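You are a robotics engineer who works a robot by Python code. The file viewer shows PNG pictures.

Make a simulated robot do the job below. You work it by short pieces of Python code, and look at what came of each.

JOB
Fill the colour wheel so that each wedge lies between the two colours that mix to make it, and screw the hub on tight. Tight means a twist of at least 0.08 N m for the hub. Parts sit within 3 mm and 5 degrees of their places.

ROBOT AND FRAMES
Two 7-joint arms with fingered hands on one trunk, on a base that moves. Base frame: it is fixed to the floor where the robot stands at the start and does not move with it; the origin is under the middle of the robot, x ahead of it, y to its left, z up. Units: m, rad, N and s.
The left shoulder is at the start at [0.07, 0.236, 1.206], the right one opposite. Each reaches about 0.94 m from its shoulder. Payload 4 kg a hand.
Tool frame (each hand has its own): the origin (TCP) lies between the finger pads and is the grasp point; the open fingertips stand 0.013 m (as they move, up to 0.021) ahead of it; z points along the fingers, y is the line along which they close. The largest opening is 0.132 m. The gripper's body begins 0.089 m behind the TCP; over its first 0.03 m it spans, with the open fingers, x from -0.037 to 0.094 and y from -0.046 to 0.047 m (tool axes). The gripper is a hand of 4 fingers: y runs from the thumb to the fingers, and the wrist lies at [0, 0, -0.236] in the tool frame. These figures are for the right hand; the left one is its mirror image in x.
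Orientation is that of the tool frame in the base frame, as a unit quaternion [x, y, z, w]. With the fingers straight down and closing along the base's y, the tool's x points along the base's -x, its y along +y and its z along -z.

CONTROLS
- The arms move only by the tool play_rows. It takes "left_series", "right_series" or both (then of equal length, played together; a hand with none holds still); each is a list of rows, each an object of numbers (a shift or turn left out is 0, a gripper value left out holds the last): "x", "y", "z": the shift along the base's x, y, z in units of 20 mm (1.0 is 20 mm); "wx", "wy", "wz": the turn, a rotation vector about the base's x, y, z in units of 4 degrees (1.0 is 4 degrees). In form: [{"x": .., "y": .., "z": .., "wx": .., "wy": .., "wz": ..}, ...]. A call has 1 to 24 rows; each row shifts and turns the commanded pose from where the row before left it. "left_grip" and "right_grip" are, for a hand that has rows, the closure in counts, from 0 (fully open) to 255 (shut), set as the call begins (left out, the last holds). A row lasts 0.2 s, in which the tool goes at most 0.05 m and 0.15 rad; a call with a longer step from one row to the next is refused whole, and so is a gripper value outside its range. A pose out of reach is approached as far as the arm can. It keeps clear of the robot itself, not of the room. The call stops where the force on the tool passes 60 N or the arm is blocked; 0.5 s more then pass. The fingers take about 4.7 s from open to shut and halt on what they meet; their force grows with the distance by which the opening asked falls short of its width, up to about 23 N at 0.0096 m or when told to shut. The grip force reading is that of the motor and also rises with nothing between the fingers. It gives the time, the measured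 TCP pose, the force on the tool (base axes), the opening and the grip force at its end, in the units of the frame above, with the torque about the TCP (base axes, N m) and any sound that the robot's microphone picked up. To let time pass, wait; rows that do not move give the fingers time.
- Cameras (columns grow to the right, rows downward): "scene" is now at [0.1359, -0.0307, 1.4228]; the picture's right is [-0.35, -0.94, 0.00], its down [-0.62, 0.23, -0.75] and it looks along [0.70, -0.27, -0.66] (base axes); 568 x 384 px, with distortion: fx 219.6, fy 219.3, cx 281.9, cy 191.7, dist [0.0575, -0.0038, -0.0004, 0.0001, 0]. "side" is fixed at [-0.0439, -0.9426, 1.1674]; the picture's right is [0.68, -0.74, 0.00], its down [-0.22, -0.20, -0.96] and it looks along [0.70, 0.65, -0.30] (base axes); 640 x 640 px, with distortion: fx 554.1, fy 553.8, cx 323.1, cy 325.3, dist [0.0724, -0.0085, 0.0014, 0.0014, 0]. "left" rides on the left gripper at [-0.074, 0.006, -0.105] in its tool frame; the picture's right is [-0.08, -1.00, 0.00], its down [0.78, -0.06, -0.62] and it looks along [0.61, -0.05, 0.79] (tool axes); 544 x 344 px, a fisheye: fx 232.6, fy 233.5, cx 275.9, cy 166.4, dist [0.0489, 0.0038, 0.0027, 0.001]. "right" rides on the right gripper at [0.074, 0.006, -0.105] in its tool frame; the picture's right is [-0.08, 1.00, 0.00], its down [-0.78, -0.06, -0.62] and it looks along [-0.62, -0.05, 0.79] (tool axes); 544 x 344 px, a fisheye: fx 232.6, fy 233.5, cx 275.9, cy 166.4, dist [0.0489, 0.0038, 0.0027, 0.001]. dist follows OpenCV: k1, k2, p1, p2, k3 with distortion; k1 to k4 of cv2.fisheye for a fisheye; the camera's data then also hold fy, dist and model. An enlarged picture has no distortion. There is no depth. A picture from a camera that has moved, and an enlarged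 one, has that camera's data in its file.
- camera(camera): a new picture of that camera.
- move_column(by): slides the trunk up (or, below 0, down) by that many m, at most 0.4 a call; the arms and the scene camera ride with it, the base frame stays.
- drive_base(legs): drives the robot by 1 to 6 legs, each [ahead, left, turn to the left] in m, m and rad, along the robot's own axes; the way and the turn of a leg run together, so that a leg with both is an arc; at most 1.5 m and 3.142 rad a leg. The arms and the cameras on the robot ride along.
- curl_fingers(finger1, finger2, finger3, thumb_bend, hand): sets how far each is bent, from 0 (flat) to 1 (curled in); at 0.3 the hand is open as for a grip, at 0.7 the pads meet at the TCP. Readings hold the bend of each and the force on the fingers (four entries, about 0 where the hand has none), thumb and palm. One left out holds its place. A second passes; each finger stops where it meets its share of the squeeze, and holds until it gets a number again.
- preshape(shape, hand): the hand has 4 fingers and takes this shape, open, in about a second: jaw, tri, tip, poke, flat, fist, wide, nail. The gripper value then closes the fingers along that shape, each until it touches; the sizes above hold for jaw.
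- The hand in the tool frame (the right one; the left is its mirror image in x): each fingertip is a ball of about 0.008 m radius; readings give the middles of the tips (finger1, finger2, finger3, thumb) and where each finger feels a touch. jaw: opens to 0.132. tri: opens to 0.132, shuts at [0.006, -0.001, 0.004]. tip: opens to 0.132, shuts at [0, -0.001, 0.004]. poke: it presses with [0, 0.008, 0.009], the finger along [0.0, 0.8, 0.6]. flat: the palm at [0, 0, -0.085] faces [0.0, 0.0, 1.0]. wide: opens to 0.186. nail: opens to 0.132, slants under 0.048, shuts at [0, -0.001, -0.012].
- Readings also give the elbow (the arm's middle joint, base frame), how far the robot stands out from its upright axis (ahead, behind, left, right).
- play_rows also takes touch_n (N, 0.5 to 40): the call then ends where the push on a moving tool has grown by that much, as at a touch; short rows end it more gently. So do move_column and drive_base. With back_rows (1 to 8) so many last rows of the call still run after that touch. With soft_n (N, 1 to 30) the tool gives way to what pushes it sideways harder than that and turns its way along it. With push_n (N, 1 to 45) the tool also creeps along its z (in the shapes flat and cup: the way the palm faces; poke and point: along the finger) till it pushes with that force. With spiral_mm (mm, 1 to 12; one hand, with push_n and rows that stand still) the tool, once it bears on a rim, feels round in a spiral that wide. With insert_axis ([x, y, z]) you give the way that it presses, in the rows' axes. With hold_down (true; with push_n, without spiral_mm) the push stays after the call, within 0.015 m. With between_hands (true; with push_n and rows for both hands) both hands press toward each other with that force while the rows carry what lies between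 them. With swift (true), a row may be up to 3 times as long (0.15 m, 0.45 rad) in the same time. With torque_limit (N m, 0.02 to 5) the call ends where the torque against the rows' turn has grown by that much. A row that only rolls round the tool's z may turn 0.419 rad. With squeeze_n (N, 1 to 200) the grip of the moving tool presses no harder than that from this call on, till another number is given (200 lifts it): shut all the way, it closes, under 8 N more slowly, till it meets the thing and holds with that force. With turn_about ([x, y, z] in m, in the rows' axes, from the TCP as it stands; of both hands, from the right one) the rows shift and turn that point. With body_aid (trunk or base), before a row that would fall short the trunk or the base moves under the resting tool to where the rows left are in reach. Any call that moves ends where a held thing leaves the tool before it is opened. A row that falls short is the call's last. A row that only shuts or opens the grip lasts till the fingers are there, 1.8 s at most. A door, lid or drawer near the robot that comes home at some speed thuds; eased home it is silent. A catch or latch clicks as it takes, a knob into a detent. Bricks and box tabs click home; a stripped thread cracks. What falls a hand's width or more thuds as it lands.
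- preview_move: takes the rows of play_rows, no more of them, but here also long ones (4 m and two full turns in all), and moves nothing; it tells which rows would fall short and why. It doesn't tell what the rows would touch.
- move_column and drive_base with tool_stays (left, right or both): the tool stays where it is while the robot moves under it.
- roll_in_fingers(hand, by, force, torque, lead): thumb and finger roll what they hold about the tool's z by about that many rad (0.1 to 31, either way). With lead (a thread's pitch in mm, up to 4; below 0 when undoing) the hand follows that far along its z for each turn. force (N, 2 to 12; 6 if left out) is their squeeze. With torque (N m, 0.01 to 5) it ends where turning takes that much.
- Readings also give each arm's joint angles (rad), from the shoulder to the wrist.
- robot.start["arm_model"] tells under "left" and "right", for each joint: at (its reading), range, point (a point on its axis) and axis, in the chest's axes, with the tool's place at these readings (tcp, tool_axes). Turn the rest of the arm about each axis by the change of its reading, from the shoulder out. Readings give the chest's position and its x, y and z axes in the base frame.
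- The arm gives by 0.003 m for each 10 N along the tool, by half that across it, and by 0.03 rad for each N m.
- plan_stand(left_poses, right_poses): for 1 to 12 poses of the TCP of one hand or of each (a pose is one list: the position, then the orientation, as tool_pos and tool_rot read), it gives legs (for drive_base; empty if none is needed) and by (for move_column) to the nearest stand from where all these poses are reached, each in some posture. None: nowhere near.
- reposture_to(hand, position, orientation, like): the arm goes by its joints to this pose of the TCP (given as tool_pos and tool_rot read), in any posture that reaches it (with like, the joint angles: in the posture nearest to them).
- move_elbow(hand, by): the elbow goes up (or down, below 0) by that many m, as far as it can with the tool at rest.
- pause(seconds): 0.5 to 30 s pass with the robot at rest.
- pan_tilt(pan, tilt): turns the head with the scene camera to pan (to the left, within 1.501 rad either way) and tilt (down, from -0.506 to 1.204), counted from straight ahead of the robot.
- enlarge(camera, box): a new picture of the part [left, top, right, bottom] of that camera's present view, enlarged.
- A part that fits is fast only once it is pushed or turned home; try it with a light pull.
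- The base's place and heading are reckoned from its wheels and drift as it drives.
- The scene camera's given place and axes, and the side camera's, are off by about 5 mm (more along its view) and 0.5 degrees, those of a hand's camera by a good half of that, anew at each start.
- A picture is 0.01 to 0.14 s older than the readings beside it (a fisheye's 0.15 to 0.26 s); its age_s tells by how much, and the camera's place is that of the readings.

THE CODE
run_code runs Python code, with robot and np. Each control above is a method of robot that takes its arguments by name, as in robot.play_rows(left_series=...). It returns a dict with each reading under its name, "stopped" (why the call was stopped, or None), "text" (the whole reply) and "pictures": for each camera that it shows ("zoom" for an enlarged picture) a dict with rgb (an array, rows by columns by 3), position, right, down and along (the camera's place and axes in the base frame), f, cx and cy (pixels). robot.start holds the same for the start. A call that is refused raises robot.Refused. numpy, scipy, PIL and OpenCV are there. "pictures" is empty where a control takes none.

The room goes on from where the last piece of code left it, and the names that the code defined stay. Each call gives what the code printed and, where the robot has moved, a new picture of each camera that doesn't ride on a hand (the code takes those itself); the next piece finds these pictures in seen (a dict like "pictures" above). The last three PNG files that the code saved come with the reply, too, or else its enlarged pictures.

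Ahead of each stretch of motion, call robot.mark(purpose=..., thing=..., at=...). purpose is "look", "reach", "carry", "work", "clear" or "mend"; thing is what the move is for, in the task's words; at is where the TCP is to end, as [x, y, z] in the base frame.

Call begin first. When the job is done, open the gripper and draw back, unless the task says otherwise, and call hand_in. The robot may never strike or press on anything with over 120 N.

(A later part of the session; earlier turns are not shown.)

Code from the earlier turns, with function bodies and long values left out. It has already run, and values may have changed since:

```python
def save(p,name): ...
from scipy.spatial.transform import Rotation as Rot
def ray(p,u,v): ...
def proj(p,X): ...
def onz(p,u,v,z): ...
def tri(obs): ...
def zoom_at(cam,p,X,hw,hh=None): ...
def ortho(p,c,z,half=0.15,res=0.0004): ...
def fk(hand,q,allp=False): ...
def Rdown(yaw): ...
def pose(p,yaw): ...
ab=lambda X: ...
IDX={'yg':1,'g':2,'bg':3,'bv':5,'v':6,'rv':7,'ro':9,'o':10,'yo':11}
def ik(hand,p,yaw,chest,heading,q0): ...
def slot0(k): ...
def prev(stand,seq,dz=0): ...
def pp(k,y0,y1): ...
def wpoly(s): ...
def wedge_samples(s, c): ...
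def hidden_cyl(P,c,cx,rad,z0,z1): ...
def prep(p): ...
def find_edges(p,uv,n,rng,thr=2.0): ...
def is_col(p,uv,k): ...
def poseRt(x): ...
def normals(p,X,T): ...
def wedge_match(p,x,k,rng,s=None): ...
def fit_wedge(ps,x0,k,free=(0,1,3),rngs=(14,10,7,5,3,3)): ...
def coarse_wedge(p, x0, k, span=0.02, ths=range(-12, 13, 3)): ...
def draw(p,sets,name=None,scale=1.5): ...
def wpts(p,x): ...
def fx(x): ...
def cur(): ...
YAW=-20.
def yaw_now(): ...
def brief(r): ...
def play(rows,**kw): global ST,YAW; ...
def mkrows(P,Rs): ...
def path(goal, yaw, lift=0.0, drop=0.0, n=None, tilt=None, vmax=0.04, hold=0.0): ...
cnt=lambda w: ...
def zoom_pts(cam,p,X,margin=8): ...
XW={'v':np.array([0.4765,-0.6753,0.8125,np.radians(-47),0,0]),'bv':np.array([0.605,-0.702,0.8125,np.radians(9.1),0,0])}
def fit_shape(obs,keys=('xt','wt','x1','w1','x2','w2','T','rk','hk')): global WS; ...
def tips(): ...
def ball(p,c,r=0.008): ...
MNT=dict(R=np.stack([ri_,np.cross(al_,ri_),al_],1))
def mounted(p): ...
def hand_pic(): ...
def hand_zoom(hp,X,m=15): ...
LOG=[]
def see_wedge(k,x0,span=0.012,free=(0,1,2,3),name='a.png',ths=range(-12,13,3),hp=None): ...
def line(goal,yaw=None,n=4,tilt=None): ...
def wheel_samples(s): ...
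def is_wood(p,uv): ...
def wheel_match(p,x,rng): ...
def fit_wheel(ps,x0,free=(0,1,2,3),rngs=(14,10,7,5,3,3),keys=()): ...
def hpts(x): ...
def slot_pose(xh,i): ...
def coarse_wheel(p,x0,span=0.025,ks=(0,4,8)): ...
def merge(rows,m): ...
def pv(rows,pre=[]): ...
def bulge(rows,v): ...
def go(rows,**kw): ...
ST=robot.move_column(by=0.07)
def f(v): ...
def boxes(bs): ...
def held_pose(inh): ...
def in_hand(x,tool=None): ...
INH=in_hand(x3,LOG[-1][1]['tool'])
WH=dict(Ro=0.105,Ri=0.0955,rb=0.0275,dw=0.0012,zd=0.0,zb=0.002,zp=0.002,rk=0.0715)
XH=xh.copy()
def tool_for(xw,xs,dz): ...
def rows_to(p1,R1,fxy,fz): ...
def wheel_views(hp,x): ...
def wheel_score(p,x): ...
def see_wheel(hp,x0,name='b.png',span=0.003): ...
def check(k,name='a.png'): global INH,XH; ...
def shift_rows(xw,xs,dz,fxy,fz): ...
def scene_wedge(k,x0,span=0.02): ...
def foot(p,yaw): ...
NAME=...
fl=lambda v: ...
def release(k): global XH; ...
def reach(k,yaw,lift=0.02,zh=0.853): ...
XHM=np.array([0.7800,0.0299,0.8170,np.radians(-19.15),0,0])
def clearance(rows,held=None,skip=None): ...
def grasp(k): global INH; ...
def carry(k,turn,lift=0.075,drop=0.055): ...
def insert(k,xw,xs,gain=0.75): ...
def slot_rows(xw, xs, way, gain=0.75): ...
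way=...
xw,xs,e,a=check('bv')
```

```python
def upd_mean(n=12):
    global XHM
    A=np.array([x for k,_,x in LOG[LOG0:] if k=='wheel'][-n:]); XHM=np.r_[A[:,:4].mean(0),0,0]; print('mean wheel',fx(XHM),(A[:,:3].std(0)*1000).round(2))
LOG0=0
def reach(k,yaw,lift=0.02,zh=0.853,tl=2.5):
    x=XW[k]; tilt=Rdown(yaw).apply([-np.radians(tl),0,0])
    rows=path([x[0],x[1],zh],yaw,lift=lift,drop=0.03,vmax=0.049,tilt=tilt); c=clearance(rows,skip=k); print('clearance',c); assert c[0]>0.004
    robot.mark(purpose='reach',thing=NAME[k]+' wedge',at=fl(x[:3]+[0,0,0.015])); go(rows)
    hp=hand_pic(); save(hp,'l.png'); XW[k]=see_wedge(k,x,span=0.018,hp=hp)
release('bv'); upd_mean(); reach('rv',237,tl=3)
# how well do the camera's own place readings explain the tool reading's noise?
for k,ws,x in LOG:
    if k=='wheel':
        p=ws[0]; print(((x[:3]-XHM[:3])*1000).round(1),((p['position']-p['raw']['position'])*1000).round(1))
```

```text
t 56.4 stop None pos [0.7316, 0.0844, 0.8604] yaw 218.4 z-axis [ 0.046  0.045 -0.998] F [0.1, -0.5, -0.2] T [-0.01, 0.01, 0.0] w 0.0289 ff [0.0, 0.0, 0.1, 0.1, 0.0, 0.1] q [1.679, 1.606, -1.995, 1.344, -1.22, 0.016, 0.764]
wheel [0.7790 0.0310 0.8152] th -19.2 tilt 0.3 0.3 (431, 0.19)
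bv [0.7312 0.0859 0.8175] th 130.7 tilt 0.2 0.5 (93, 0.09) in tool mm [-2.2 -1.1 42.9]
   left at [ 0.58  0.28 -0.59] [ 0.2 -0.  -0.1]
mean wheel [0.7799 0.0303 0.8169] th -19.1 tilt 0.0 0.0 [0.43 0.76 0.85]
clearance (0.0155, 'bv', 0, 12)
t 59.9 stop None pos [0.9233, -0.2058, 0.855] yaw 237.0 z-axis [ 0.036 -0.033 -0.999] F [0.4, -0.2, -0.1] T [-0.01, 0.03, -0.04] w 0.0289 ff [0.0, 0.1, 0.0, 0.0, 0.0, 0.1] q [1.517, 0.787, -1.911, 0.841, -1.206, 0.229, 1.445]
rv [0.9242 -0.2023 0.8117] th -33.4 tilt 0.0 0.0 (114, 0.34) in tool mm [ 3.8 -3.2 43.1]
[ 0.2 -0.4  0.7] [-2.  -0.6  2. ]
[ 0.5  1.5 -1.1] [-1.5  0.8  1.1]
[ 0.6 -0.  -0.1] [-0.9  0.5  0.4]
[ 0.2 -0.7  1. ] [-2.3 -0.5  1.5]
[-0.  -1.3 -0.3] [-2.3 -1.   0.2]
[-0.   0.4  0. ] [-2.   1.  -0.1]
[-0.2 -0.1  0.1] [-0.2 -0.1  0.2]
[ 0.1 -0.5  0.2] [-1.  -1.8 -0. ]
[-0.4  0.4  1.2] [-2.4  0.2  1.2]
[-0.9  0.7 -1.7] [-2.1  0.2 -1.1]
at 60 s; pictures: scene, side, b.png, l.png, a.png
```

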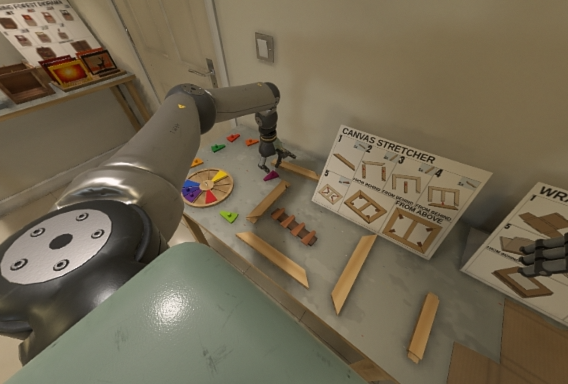

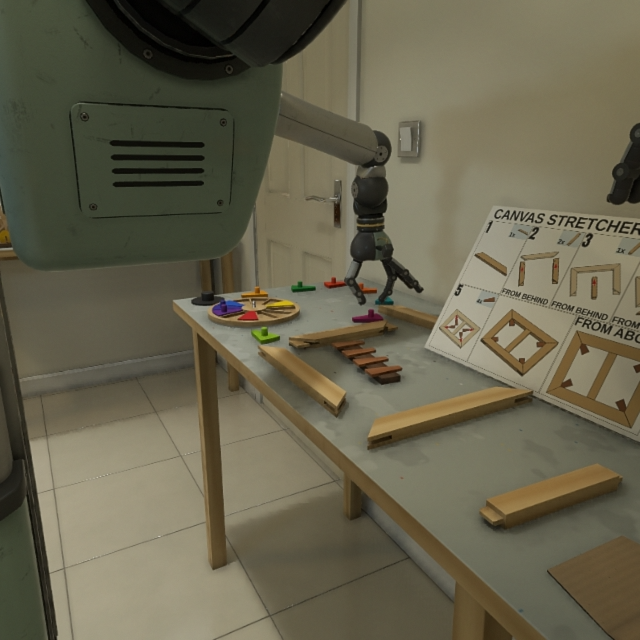

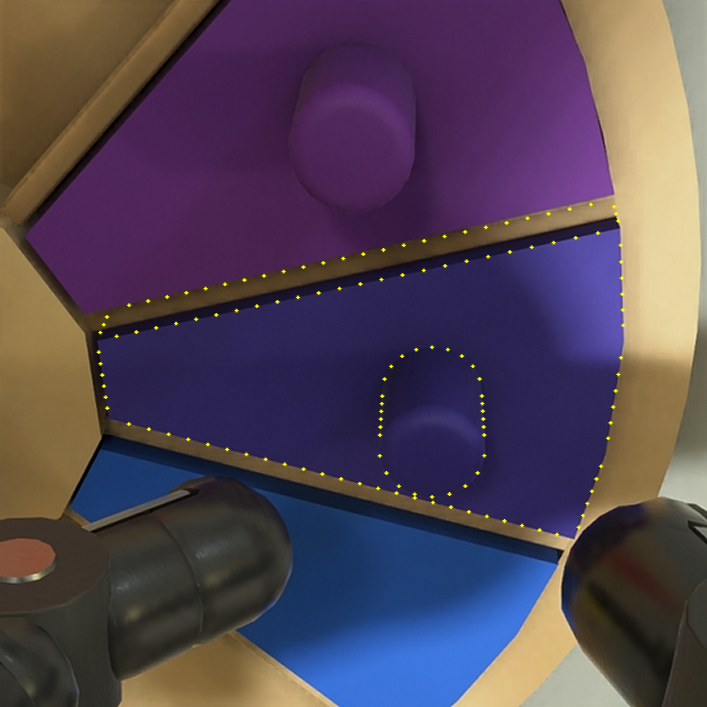

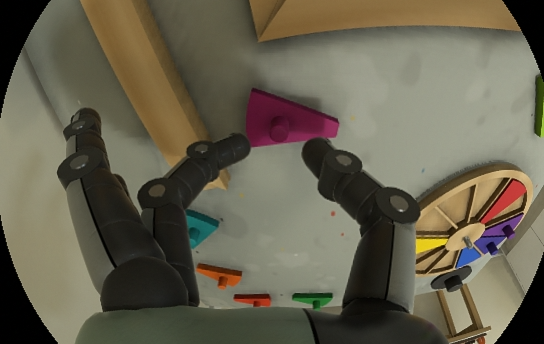

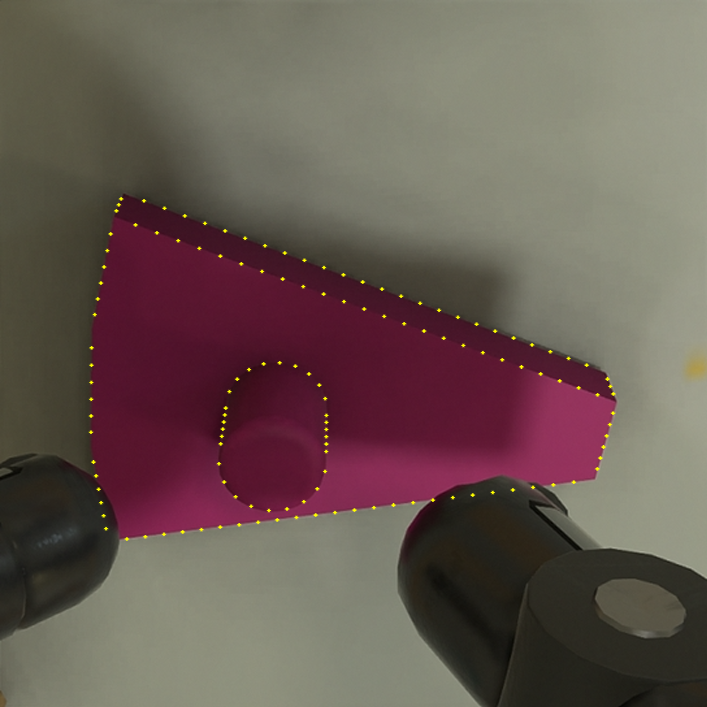

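```python
WH['rk']=0.0723
def grasp(k):
    global INH
    x=XW[k]; tp,tr=cur(); want=np.array([0.0005,-0.0016,0.0155])
    p=LOG[-1][1]; er=0.4*(p['position']-tr.apply(0.00085*MNT['R'][:,1])-p['raw']['position'])
    play(rows_to(x[:3]-er-tr.apply(want),tr,[.5,.9,1,1],[.2,.55,.85,1]),touch_n=4)
    x=see_wedge(k,x,span=0.004,ths=(0,),name=None); d=in_hand(x)[0]-want
    if abs(d[0])>0.002 or abs(d[1])>0.003 or d[2]>0.0016:
        tp,tr=cur(); assert np.linalg.norm(d)<0.006
        play(rows_to((x[:3]*2+XW[k][:3])/3-tr.apply(want),tr,[1],[1]))
    play([{}],left_grip=255,squeeze_n=8)
    x=see_wedge(k,x,span=0.004,ths=(-3,0,3),free=range(6),name='c.png'); INH=in_hand(x)
    assert 0.005<ST['left_grip_width']<0.015 and ST['left_finger_force']>4
def carry(k,turn,lift=0.075,drop=0.055,extra=0.8):
    xs=slot_pose(XHM,IDX[k]); xw=held_pose(INH); y0=yaw_now()
    yaw=y0+turn+(np.degrees(xs[3]-xw[3])-turn+180)%360-180
    R1=Rot.from_matrix(poseRt(xs)[0])*INH[1].inv()*Rot.from_rotvec([-np.radians(extra),0,0]); tilt=(R1*Rdown(yaw).inv()).as_rotvec(); assert np.linalg.norm(tilt)<0.17
    end=xs[:3]-R1.apply(INH[0])
    rows=path(end+[0,0,0.014],yaw,lift=lift,drop=drop,hold=0.02,tilt=tilt,vmax=0.049); c=clearance(rows,k); print('clearance',c); assert c[0]>0.003
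    robot.mark(purpose='carry',thing=NAME[k]+' wedge',at=fl(end)); go(rows)
    return check(k)
def insert(k,xw,xs,e,a):
    a=np.where(np.abs(a)>[0.7,0.7,0.25],a,0); h=e[2]
    way=[((e[0]+2*.9)/3,e[1]/3,h-(h-10.5)*.4,*(-a*.65)),(.9,0,min(h,10.8),*-a),(.8,0,9.3,*-a),(.3,0,8.1,*-a),(0.1,0,7,*-a),(0.1,0,5,*-a),(0.1,0,2,*-a),(0.1,0,-1,*-a)]
    play(slot_rows(xw,xs,way),touch_n=4)
    return check(k)
grasp('rv')
xw,xs,e,a=carry('rv',-136); print(ST['left_fingertips'],((XH-XHM)[:3]*1000).round(1))
```

```text
t 61.4 stop None pos [0.9247, -0.2018, 0.8261] yaw 237.0 z-axis [ 0.035 -0.031 -0.999] F [0.5, 0.3, -0.3] T [-0.01, 0.0, 0.01] w 0.0289 ff [0.0, 0.1, 0.0, 0.0, 0.0, 0.0] q [1.457, 0.757, -1.913, 0.773, -1.159, 0.248, 1.424]
rv [0.9253 -0.2028 0.8092] th -33.5 tilt 0.0 0.0 (86, 0.37) in tool mm [-0.4  0.3 16.9]
t 63.1 stop None pos [0.9247, -0.202, 0.8263] yaw 237.0 z-axis [ 0.036 -0.033 -0.999] F [0.2, 0.1, -0.1] T [0.04, -0.02, 0.0] w 0.0095 ff [0.1, 6.5, 0.1, 0.0, 6.5, 0.1] q [1.457, 0.757, -1.913, 0.775, -1.157, 0.246, 1.424]
rv [0.9245 -0.2016 0.8118] th -33.4 tilt -0.0 -0.1 (79, 0.21) in tool mm [ 0.4 -1.1 14.5]
clearance (0.0136, 'v', 20, 23)
t 68.1 stop None pos [0.7101, 0.0159, 0.8494] yaw 101.1 z-axis [-0.063 -0.008 -0.998] F [-0.3, 0.3, 0.2] T [-0.02, 0.02, 0.03] w 0.0089 ff [0.0, 6.5, 0.1, 0.0, 6.5, 0.0] q [1.782, 1.552, -2.145, 1.466, -1.267, 0.066, -1.114]
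wheel [0.7830 0.0315 0.8185] th -19.7 tilt 0.3 -0.2 (372, 0.16)
rv [0.7103 0.0156 0.8349] th -169.3 tilt -0.2 0.5 (77, 0.22) in tool mm [ 0.4 -1.1 14.5]
   off slot (radial, across, up) mm [ 2.03  2.46 14.37] roll/pitch/yaw [ 0.3 -0.8  0.4]
[[-0.0227, 0.0781, 0.0034], [-0.0007, 0.0116, 0.0046], [0.023, 0.0783, 0.0043], [-0.0005, -0.0142, 0.0036]] [3.1 1.2 1.6]
at 68 s; pictures: scene, side, c.png, a.png
```

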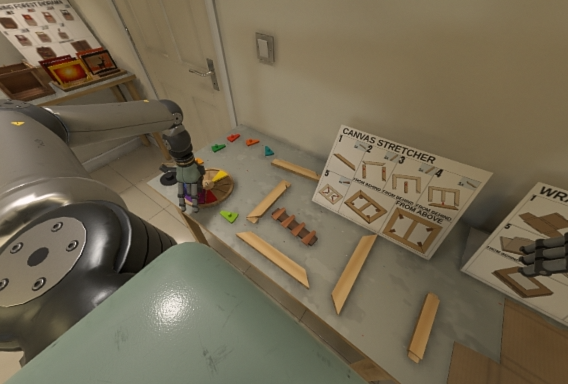

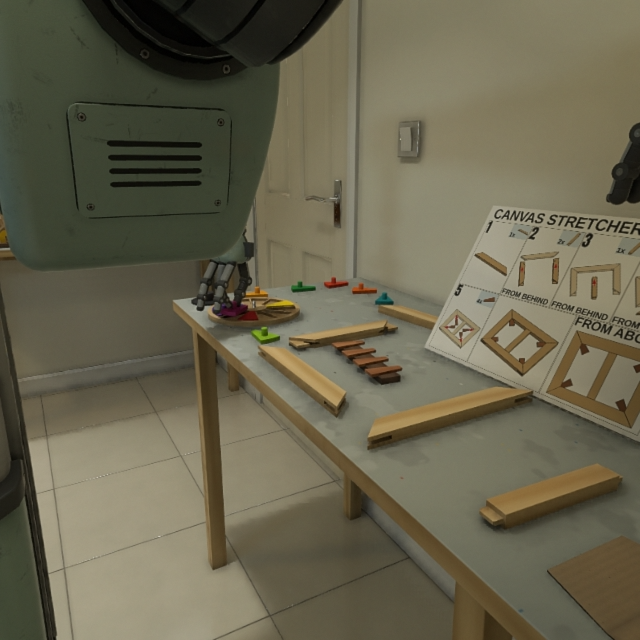

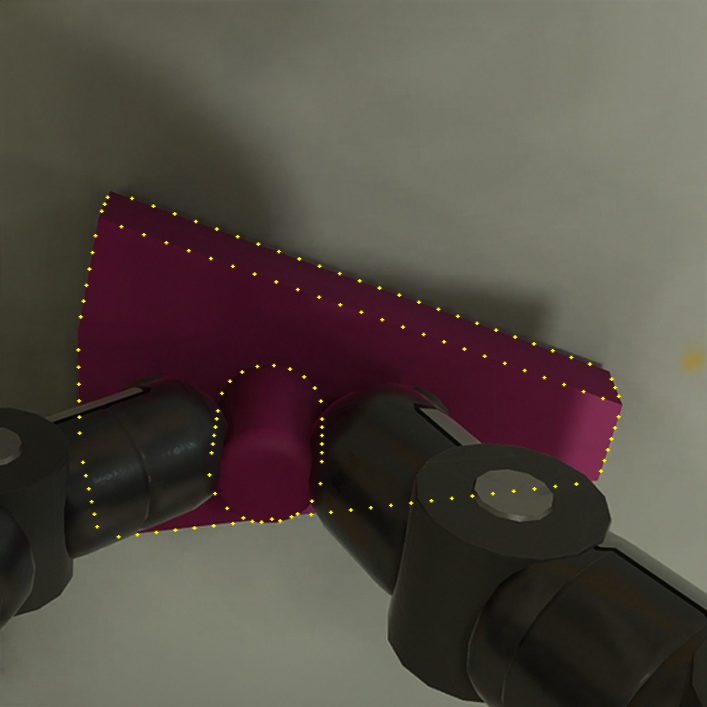

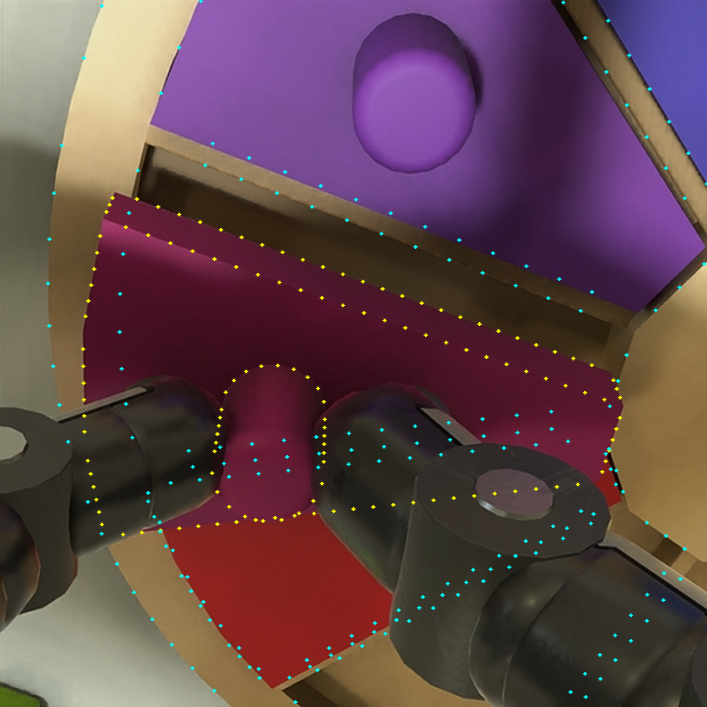

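```python
U={}
for k,p,x in LOG:
    p=p[0] if isinstance(p,list) else p; U[tuple(p['raw']['position'])]=p['tool'][1].inv().apply(p['raw']['position']-p['tool'][0])
CAM0=np.mean(list(U.values()),0); print(len(U),CAM0,np.std(list(U.values()),0))
GOAL=cur()[0]-np.array([1.4,-1.1,1.6])/1000
def play(rows,**kw):
    global ST,YAW,GOAL
    y=yaw_now()+4*sum(q.get('wz',0) for q in rows); g=cur()[0]+0.02*np.array([sum(q.get(a,0) for q in rows) for a in 'xyz'])
    ST=robot.play_rows(left_series=rows,**kw); YAW=y; brief(ST); GOAL=None if ST['stopped'] else g; return ST
def read_err(hp=None):
    hp=hp or hand_pic(); tp,tr=cur(); S=[tp,hp['raw']['position']-tr.apply(CAM0)]+([GOAL] if GOAL is not None else [])
    return tp-np.mean(S,0)
SL=[]
def note_slot(xs):
    SL.append(xs[:3]-read_err()); er=xs[:3]-np.mean(SL,0); print('   reading error',(er*1000).round(1),'slot samples',((np.array(SL)-SL[0])*1000).round(1).tolist()); return er
def slot_rows(xw,xs,way):
    tp,tr=cur(); Rs,ts=poseRt(xs); ts=ts-0.9*(xs[:3]-np.mean(SL,0)); P=[tp];Q=[tr]
    for w in way:
        D=Rot.from_rotvec(Rs@np.radians(w[3:])); P.append(ts+Rs@np.array(w[:3])/1000+D.apply(tp-xw[:3])); Q.append(D*tr)
    return mkrows(P,Q)
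def to_mouth(k,xw,xs,e,a):
    a=np.where(np.abs(a)>[0.7,0.9,0.25],a,0)
    play(slot_rows(xw,xs,[(e[0]*.4+.4,e[1]*.4,(e[2]+10.5)/2,*(-a*.6)),(.6,0,10.5,*-a)])); o=check(k); note_slot(o[1]); return o
note_slot(xs)
xw,xs,e,a=to_mouth('rv',xw,xs,e,a)
```

```text
22 [-0.0739  0.0062 -0.106 ] [0.0012 0.001  0.0008]
   reading error [ 0.  -1.   0.5] slot samples [[0.0, 0.0, 0.0]]
t 68.9 stop None pos [0.7096, 0.0196, 0.8445] yaw 100.8 z-axis [-0.067 -0.012 -0.998] F [-0.2, 0.6, -0.7] T [-0.01, -0.02, -0.03] w 0.0089 ff [0.0, 6.5, 0.1, 0.1, 6.5, 0.0] q [1.77, 1.545, -2.15, 1.447, -1.253, 0.077, -1.131]
wheel [0.7816 0.0312 0.8180] th -19.6 tilt -0.0 -0.1 (366, 0.2)
rv [0.7097 0.0193 0.8299] th -169.6 tilt -0.6 0.8 (90, 0.18) in tool mm [ 0.4 -1.  14.5]
   off slot (radial, across, up) mm [ 0.49 -1.19  9.71] roll/pitch/yaw [ 0.4 -1.   0. ]
   reading error [-1.2 -0.8  0.1] slot samples [[0.0, 0.0, 0.0], [-0.5, -1.1, 0.2]]
at 69 s; pictures: scene, side, a.png
```

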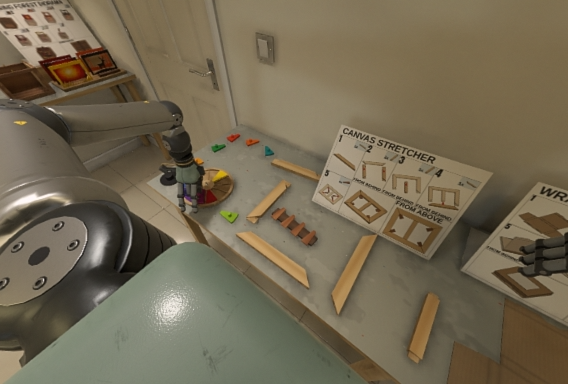

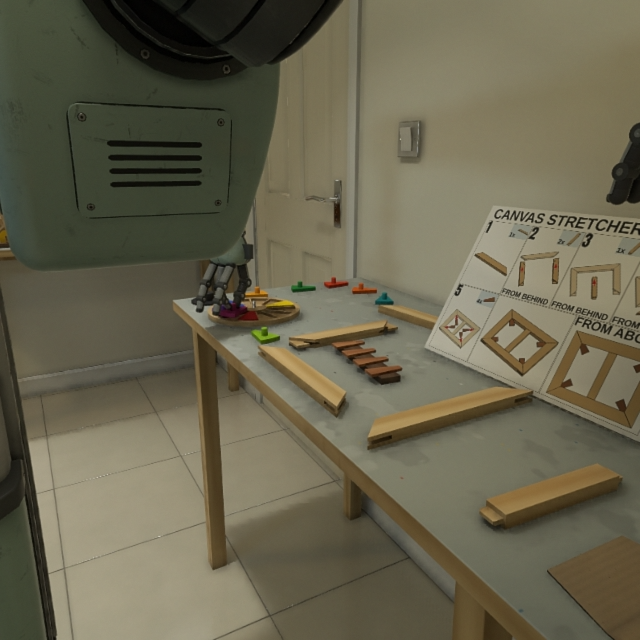

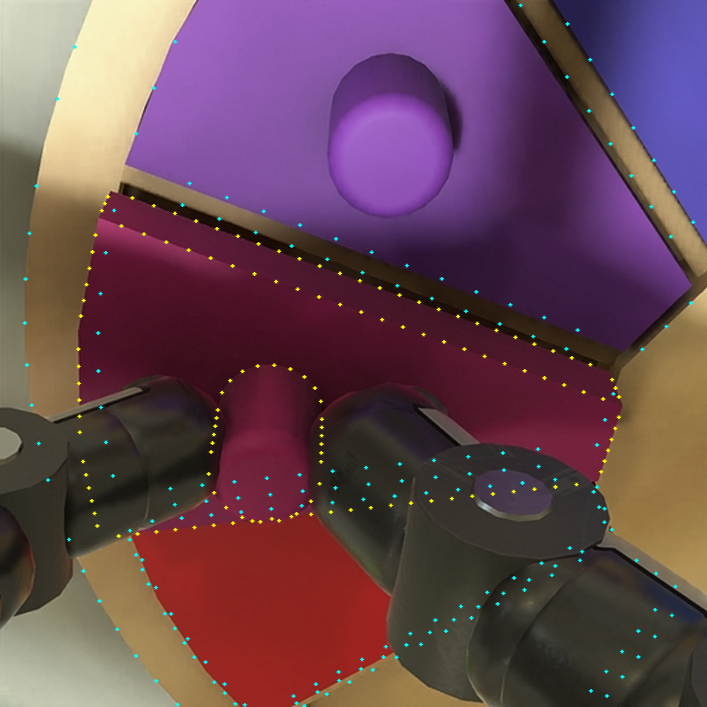

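```python
CMD=np.zeros(3)
def play(rows,**kw):
    global ST,YAW,CMD
    y=yaw_now()+4*sum(q.get('wz',0) for q in rows)
    ST=robot.play_rows(left_series=rows,**kw); YAW=y; brief(ST)
    CMD=CMD+0.02*np.array([sum(q.get(a,0) for q in rows) for a in 'xyz'])
    if ST['stopped']: SL.clear()
    return ST
def note_slot(xs):
    SL.append(xs[:3]-cur()[0]+CMD); print('   slot in commanded frame',((np.array(SL)-SL[0])*1000).round(1).tolist())
def slot_rows(xw,xs,way):
    tp,tr=cur(); Rs,ts=poseRt(xs); ts=ts+0.8*(np.mean(SL,0)-SL[-1]); P=[tp];Q=[tr]
    for w in way:
        D=Rot.from_rotvec(Rs@np.radians(w[3:])); P.append(ts+Rs@np.array(w[:3])/1000+D.apply(tp-xw[:3])); Q.append(D*tr)
    return mkrows(P,Q)
def lower(k,xw,xs,e,a):
    a=np.where(np.abs(a)>[1.2,1.5,0.35],a,0); h=e[2]
    way=[((e[0]+.2)/2,e[1]*.3,h-(h-7)*.15,*(-a*.7)),(.2,0,h-(h-7)*.5,*-a),(0,0,7,*-a),(0,0,5,*-a),(0,0,2,*-a),(0,0,-1,*-a)]
    play(slot_rows(xw,xs,way),touch_n=4); o=check(k); note_slot(o[1]); return o
SL=[]; note_slot(xs)
xw,xs,e,a=lower('rv',xw,xs,e,a)
```

```text
slot in commanded frame [[0.0, 0.0, 0.0]]
t 70.4 stop None pos [0.7113, 0.0183, 0.833] yaw 100.9 z-axis [-0.066 -0.008 -0.998] F [-0.1, 0.9, 1.6] T [0.0, -0.01, 0.0] w 0.0089 ff [0.1, 7.1, 0.0, 0.0, 6.9, 0.0] q [1.74, 1.527, -2.164, 1.438, -1.211, 0.087, -1.121]
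wheel [0.7826 0.0318 0.8149] th -19.1 tilt 0.2 -0.3 (414, 0.24)
rv [0.7114 0.0182 0.8186] th -169.6 tilt -0.3 0.9 (60, 0.13) in tool mm [ 0.2 -1.  14.3]
   off slot (radial, across, up) mm [ 0.11 -0.02  1.74] roll/pitch/yaw [ 0.3 -1.2 -0.5]
   slot in commanded frame [[0.0, 0.0, 0.0], [0.1, 0.2, -2.6]]
at 70 s; pictures: scene, side, a.png
```

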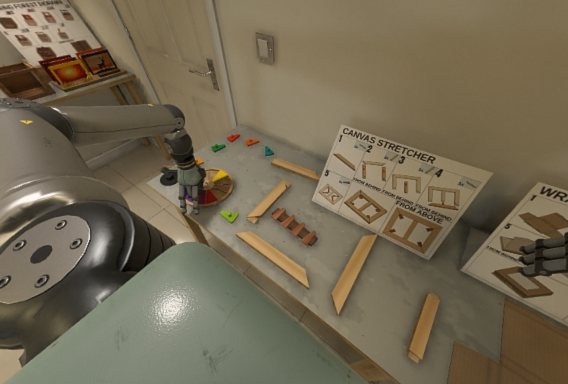

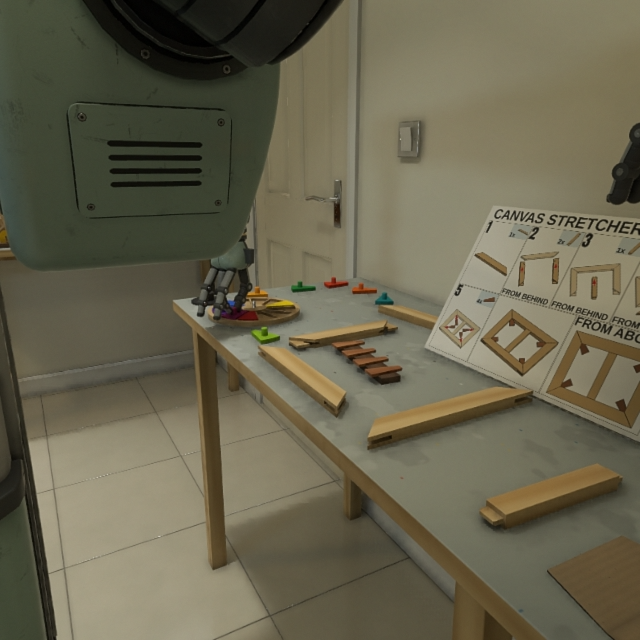

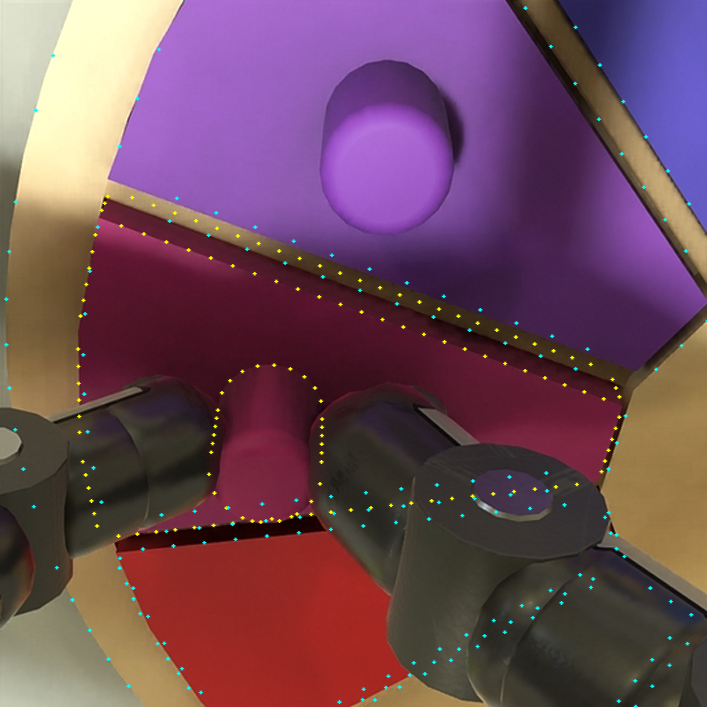

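```python
release('rv'); reach('yg',171,tl=3)
```

```text
t 73.8 stop None pos [0.7101, 0.0184, 0.8635] yaw 100.8 z-axis [-0.067 -0.009 -0.998] F [-0.7, -0.4, -0.1] T [-0.02, 0.04, 0.03] w 0.0269 ff [0.1, 0.0, 0.1, 0.0, 0.0, 0.0] q [1.787, 1.562, -2.094, 1.466, -1.325, 0.058, -1.133]
wheel [0.7813 0.0321 0.8177] th -19.2 tilt 0.2 -0.1 (407, 0.2)
rv [0.7109 0.0181 0.8192] th 190.5 tilt 0.4 -0.1 (95, 0.15) in tool mm [ 0.6 -3.7 44.1]
   left at [-0.49  0.45 -0.62] [-0.2 -0.  -0.3]
clearance (0.0185, 'rv', 0, 10)
t 76.2 stop None pos [0.6728, -0.1263, 0.8532] yaw 171.4 z-axis [-0.009 -0.045 -0.999] F [0.4, 0.4, -0.6] T [-0.01, 0.01, 0.0] w 0.0269 ff [0.1, 0.1, 0.0, 0.0, 0.0, 0.0] q [1.679, 1.553, -2.026, 1.936, -1.22, -0.082, 0.553]
yg [0.6731 -0.1226 0.8112] th -98.5 tilt 0.0 0.0 (125, 0.34) in tool mm [-0.1 -5.7 41.8]
at 76 s; pictures: scene, side, b.png, l.png, a.png
```

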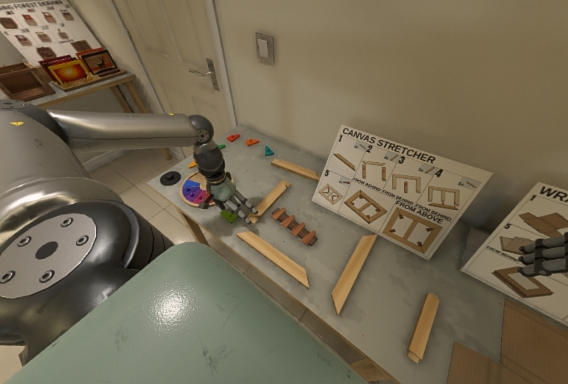

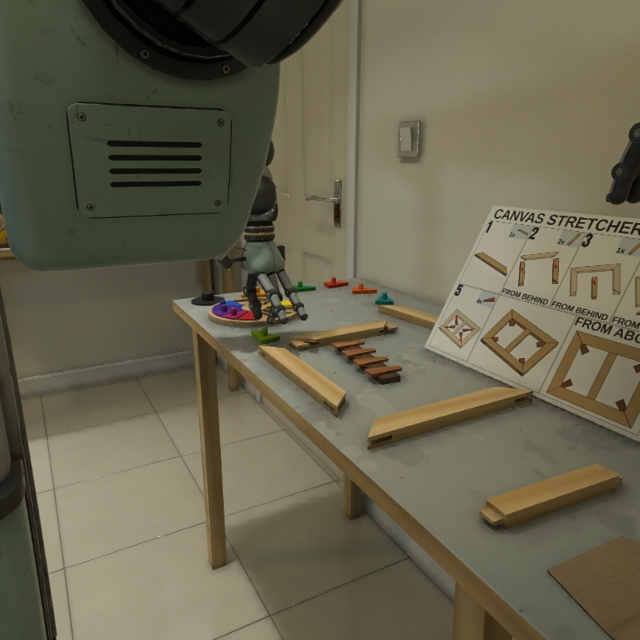

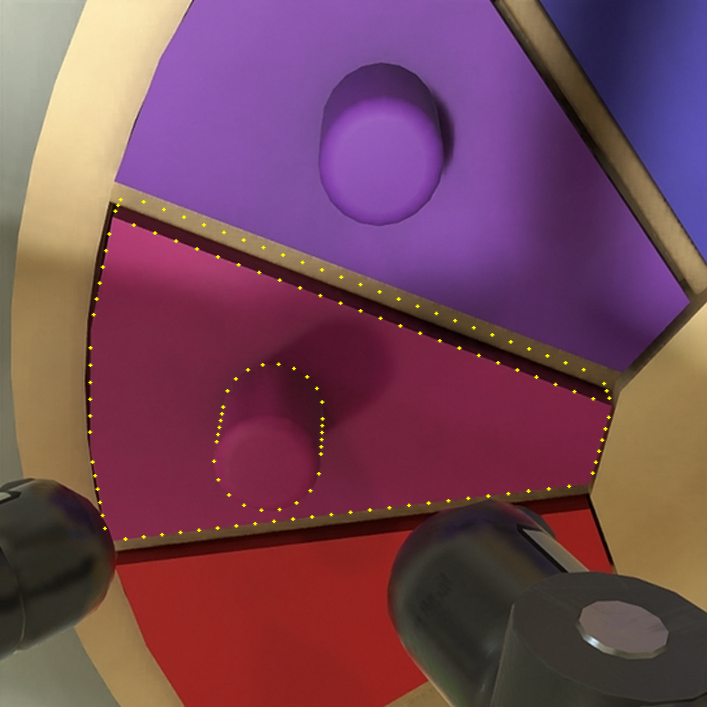

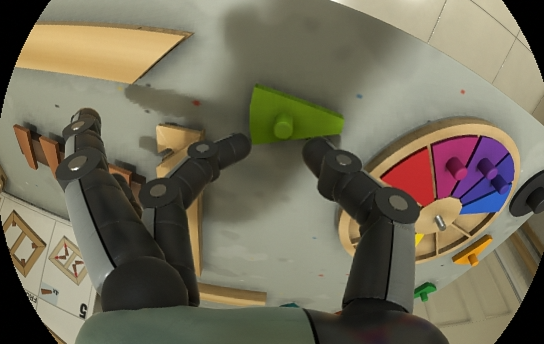

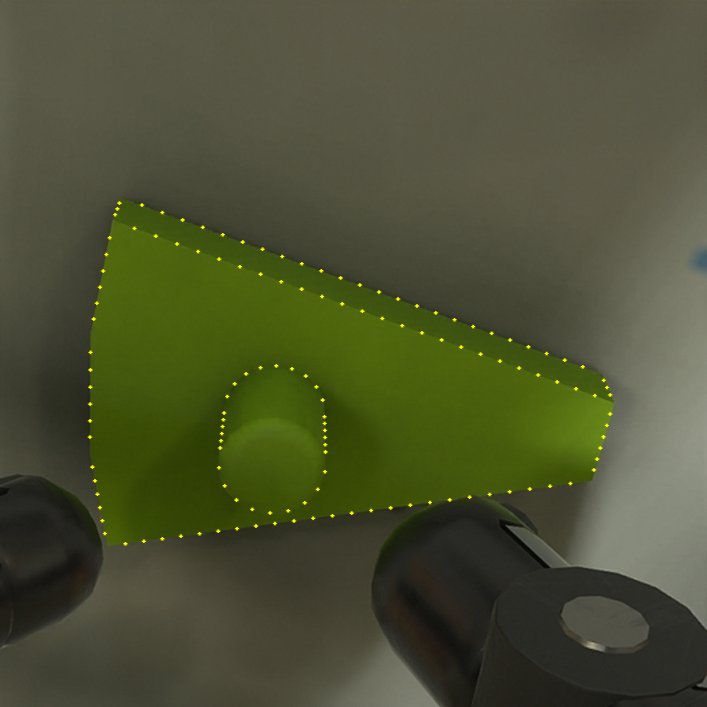

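```python
XHM=np.array([0.7813,0.0305,0.8170,np.radians(-19.2),0,0]); DM=np.array([-0.001,-0.001,0])
def grasp(k):
    global INH
    x=XW[k]; tp,tr=cur(); want=np.array([0.0005,-0.0014,0.0155])
    play(rows_to(x[:3]-tr.apply(want),tr,[.5,.9,1,1],[.2,.55,.85,1]),touch_n=4)
    x=see_wedge(k,x,span=0.004,ths=(0,),name=None); d=in_hand(x)[0]-want
    if abs(d[0])>0.002 or abs(d[1])>0.003 or d[2]>0.0018:
        tp,tr=cur(); assert np.linalg.norm(d)<0.006
        play(rows_to(tp+0.8*tr.apply(d),tr,[1],[1]))
    play([{}],left_grip=255,squeeze_n=8)
    x=see_wedge(k,x,span=0.004,ths=(-3,0,3),free=range(6),name='c.png'); INH=in_hand(x)
    assert 0.005<ST['left_grip_width']<0.015 and ST['left_finger_force']>4
def carry(k,turn,lift=0.075,drop=0.055,extra=1.3):
    xs=slot_pose(XHM,IDX[k]); xw=held_pose(INH); y0=yaw_now()
    yaw=y0+turn+(np.degrees(xs[3]-xw[3])-turn+180)%360-180
    R1=Rot.from_matrix(poseRt(xs)[0])*INH[1].inv()*Rot.from_rotvec([-np.radians(extra),0,0]); tilt=(R1*Rdown(yaw).inv()).as_rotvec(); assert np.linalg.norm(tilt)<0.17
    end=xs[:3]-R1.apply(INH[0]-DM)
    rows=path(end+[0,0,0.013],yaw,lift=lift,drop=drop,hold=0.02,tilt=tilt,vmax=0.049); c=clearance(rows,k); print('clearance',c); assert c[0]>0.003
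    robot.mark(purpose='carry',thing=NAME[k]+' wedge',at=fl(end)); go(rows)
    o=check(k); SL.clear(); note_slot(o[1]); return o
def place(k,o):
    assert np.hypot(*o[2][:2])<7 and o[2][2]>9
    if np.hypot(*o[2][:2])>1.8 or np.abs(o[3]).max()>1.5: o=to_mouth(k,*o)
    return lower(k,*o)
grasp('yg')
o=carry('yg',109)
xw,xs,e,a=place('yg',o)
```

```text
t 77.8 stop None pos [0.673, -0.1246, 0.8271] yaw 171.3 z-axis [-0.009 -0.045 -0.999] F [-0.4, -0.2, -0.1] T [-0.01, -0.04, -0.02] w 0.0269 ff [0.0, 0.0, 0.0, 0.0, 0.1, 0.1] q [1.62, 1.527, -2.058, 1.897, -1.129, -0.096, 0.529]
yg [0.6732 -0.1253 0.8120] th -99.0 tilt 0.0 0.0 (99, 0.42) in tool mm [ 0.4 -0.1 15.1]
t 79.5 stop None pos [0.673, -0.1245, 0.8269] yaw 171.4 z-axis [-0.009 -0.045 -0.999] F [0.1, 0.3, -0.2] T [0.01, -0.01, 0.02] w 0.0082 ff [0.0, 7.2, 0.1, 0.0, 7.2, 0.0] q [1.618, 1.529, -2.058, 1.897, -1.127, -0.096, 0.529]
yg [0.6739 -0.1248 0.8129] th -98.7 tilt 0.9 -0.4 (92, 0.22) in tool mm [ 0.9 -0.5 14. ]
clearance (0.0234, 'stud', 15, 19)
t 83.9 stop None pos [0.8514, 0.0424, 0.8463] yaw 280.7 z-axis [ 0.085  0.012 -0.996] F [-0.7, 0.2, -1.0] T [-0.01, -0.03, 0.01] w 0.0082 ff [0.0, 7.1, 0.0, 0.1, 7.2, 0.0] q [1.447, 1.225, -1.852, 0.878, -1.141, 0.199, 1.817]
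wheel [0.7802 0.0288 0.8183] th -19.2 tilt -0.2 0.1 (400, 0.26)
yg [0.8519 0.0433 0.8326] th 10.5 tilt 0.4 -1.2 (88, 0.18) in tool mm [ 0.8 -0.5 13.7]
   off slot (radial, across, up) mm [ 0.78  0.75 12.17] roll/pitch/yaw [ 0.3 -1.5 -0.3]
   slot in commanded frame [[0.0, 0.0, 0.0]]
t 85.9 stop stopped in row 6 (left hand): the force on the tool changed by as much as was asked; the commanded pose now lies on the row's line, as far along as the tool got pos [0.8519, 0.0419, 0.8342] yaw 280.7 z-axis [ 0.084  0.011 -0.996] F [0.2, -0.3, 0.3] T [-0.04, 0.05, 0.0] w 0.0083 ff [0.1, 7.7, 0.1, 0.0, 8.5, 0.0] q [1.41, 1.211, -1.848, 0.864, -1.112, 0.209, 1.824]
wheel [0.7815 0.0290 0.8188] th -19.1 tilt -0.3 0.2 (430, 0.34)
yg [0.8522 0.0427 0.8203] th 10.7 tilt -0.4 0.1 (64, 0.1) in tool mm [ 0.8 -0.7 13.9]
   off slot (radial, across, up) mm [-0.34  0.12 -0.51] roll/pitch/yaw [-0.1 -0.1 -0.1]
   slot in commanded frame [[0.0, 0.0, 0.0]]
at 86 s; pictures: scene, side, c.png, a.png
```

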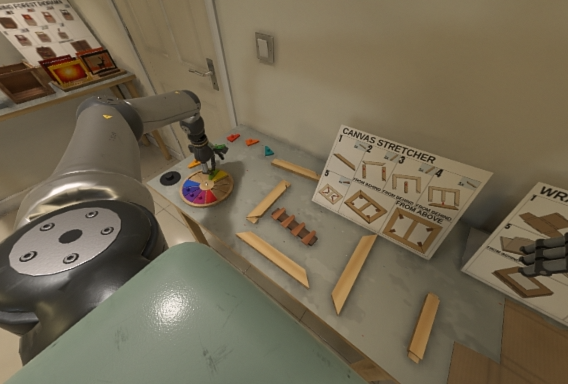

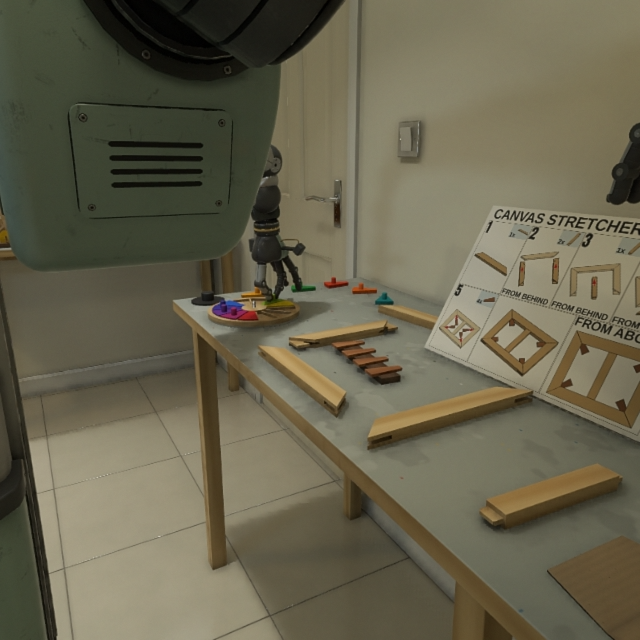

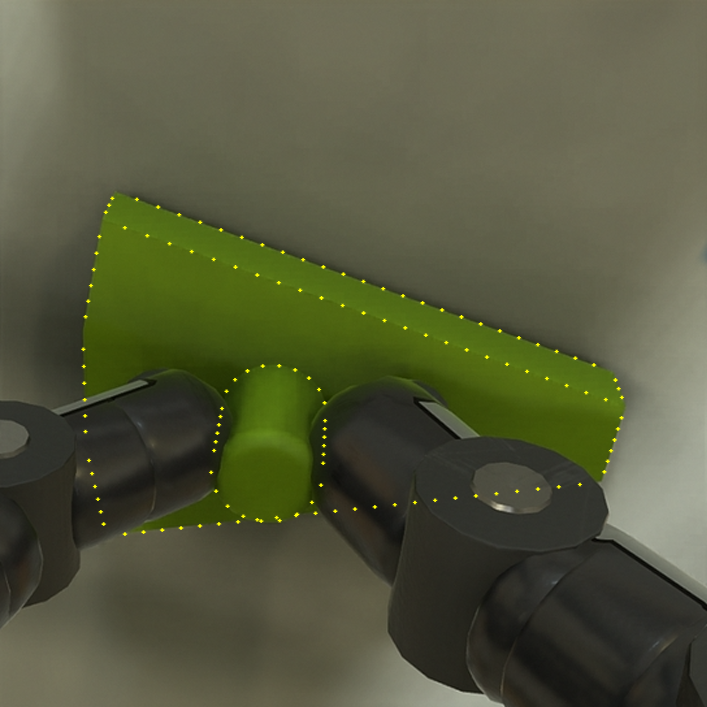

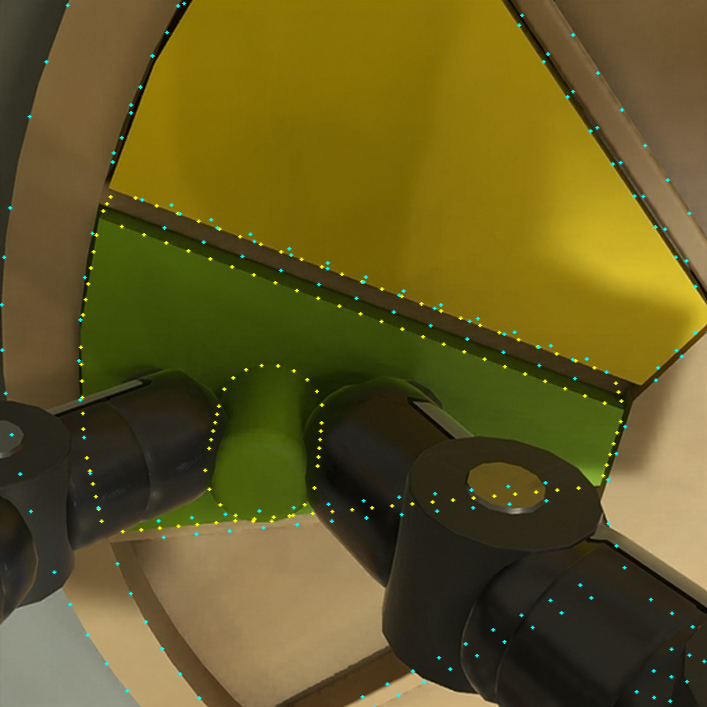

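```python
release('yg'); XH1=XH.copy(); p1=cur()[0]
hp=hand_pic()
for k in ['g','ro','o','yo']:
    try: print(proj(hp,XW[k][:3]).round(),fx(XW[k])); see_wedge(k,XW[k],span=0.012,hp=hp,name=None)
    except Exception as ex: print(k,'unseen',ex)
robot.mark(purpose='reach',thing='yellow-orange wedge',at=fl(XW['yo'][:3]+[0,0,.015]))
ST=robot.drive_base(legs=[[0.082,0.405,0]],tool_stays='left'); brief(ST); print(ST['robot x, y, heading'])
hp=hand_pic(); draw(hp,[(hpts(XH),(0,255,255))],'l.png',2)
```

```text
t 88.6 stop None pos [0.8503, 0.0418, 0.8626] yaw 280.7 z-axis [ 0.085  0.012 -0.996] F [0.1, 0.2, -0.3] T [0.0, 0.0, -0.03] w 0.028 ff [0.1, 0.0, 0.1, 0.1, 0.0, 0.0] q [1.48, 1.248, -1.826, 0.908, -1.19, 0.168, 1.808]
wheel [0.7806 0.0293 0.8176] th -19.1 tilt -0.2 0.2 (382, 0.25)
yg [0.8511 0.0428 0.8189] th 10.8 tilt -0.4 0.2 (97, 0.12) in tool mm [ 1.  -2.7 43.6]
   left at [-0.49  0.02 -0.71] [-0.2  0.  -0.1]
[[102. 139.]] [1.0197 0.1138 0.8100] th 138.2 tilt 0.0 0.0
g [1.0251 0.1205 0.8091] th 137.8 tilt 0.0 0.0 (38, 0.11) in tool mm [ 45.  181.1  69.2]
[[35. 92.]] [1.1181 0.0776 0.8100] th 151.2 tilt 0.0 0.0
ro [1.1242 0.0831 0.8085] th 151.1 tilt 0.0 0.0 (143, 0.3) in tool mm [-10.1 271.1  77.8]
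[[22. -6.]] [1.1130 -0.0248 0.8100] th 126.5 tilt 0.0 0.0
o [1.1219 -0.0207 0.8075] th 126.6 tilt 0.0 0.0 (69, 0.22) in tool mm [-111.7  249.5   77.3]
[[213. 198.]] [0.8920 0.1500 0.8100] th -22.0 tilt 0.0 0.0
yo [0.8932 0.1941 0.7819] th -22.2 tilt 0.0 0.0 (55, 0.31) in tool mm [142.   63.3  85.9]
t 95.7 stop None pos [0.8523, 0.0436, 0.8629] yaw 280.2 z-axis [ 0.085  0.012 -0.996] F [-0.1, 0.3, 0.5] T [0.03, -0.02, -0.04] w 0.0279 ff [0.0, 0.0, 0.0, 0.0, 0.0, 0.0] q [1.428, 1.314, -1.731, 2.094, -1.299, -0.265, 2.855]
[0.3347, -0.1821, -0.354]
at 96 s; pictures: scene, side, b.png, l.png
```

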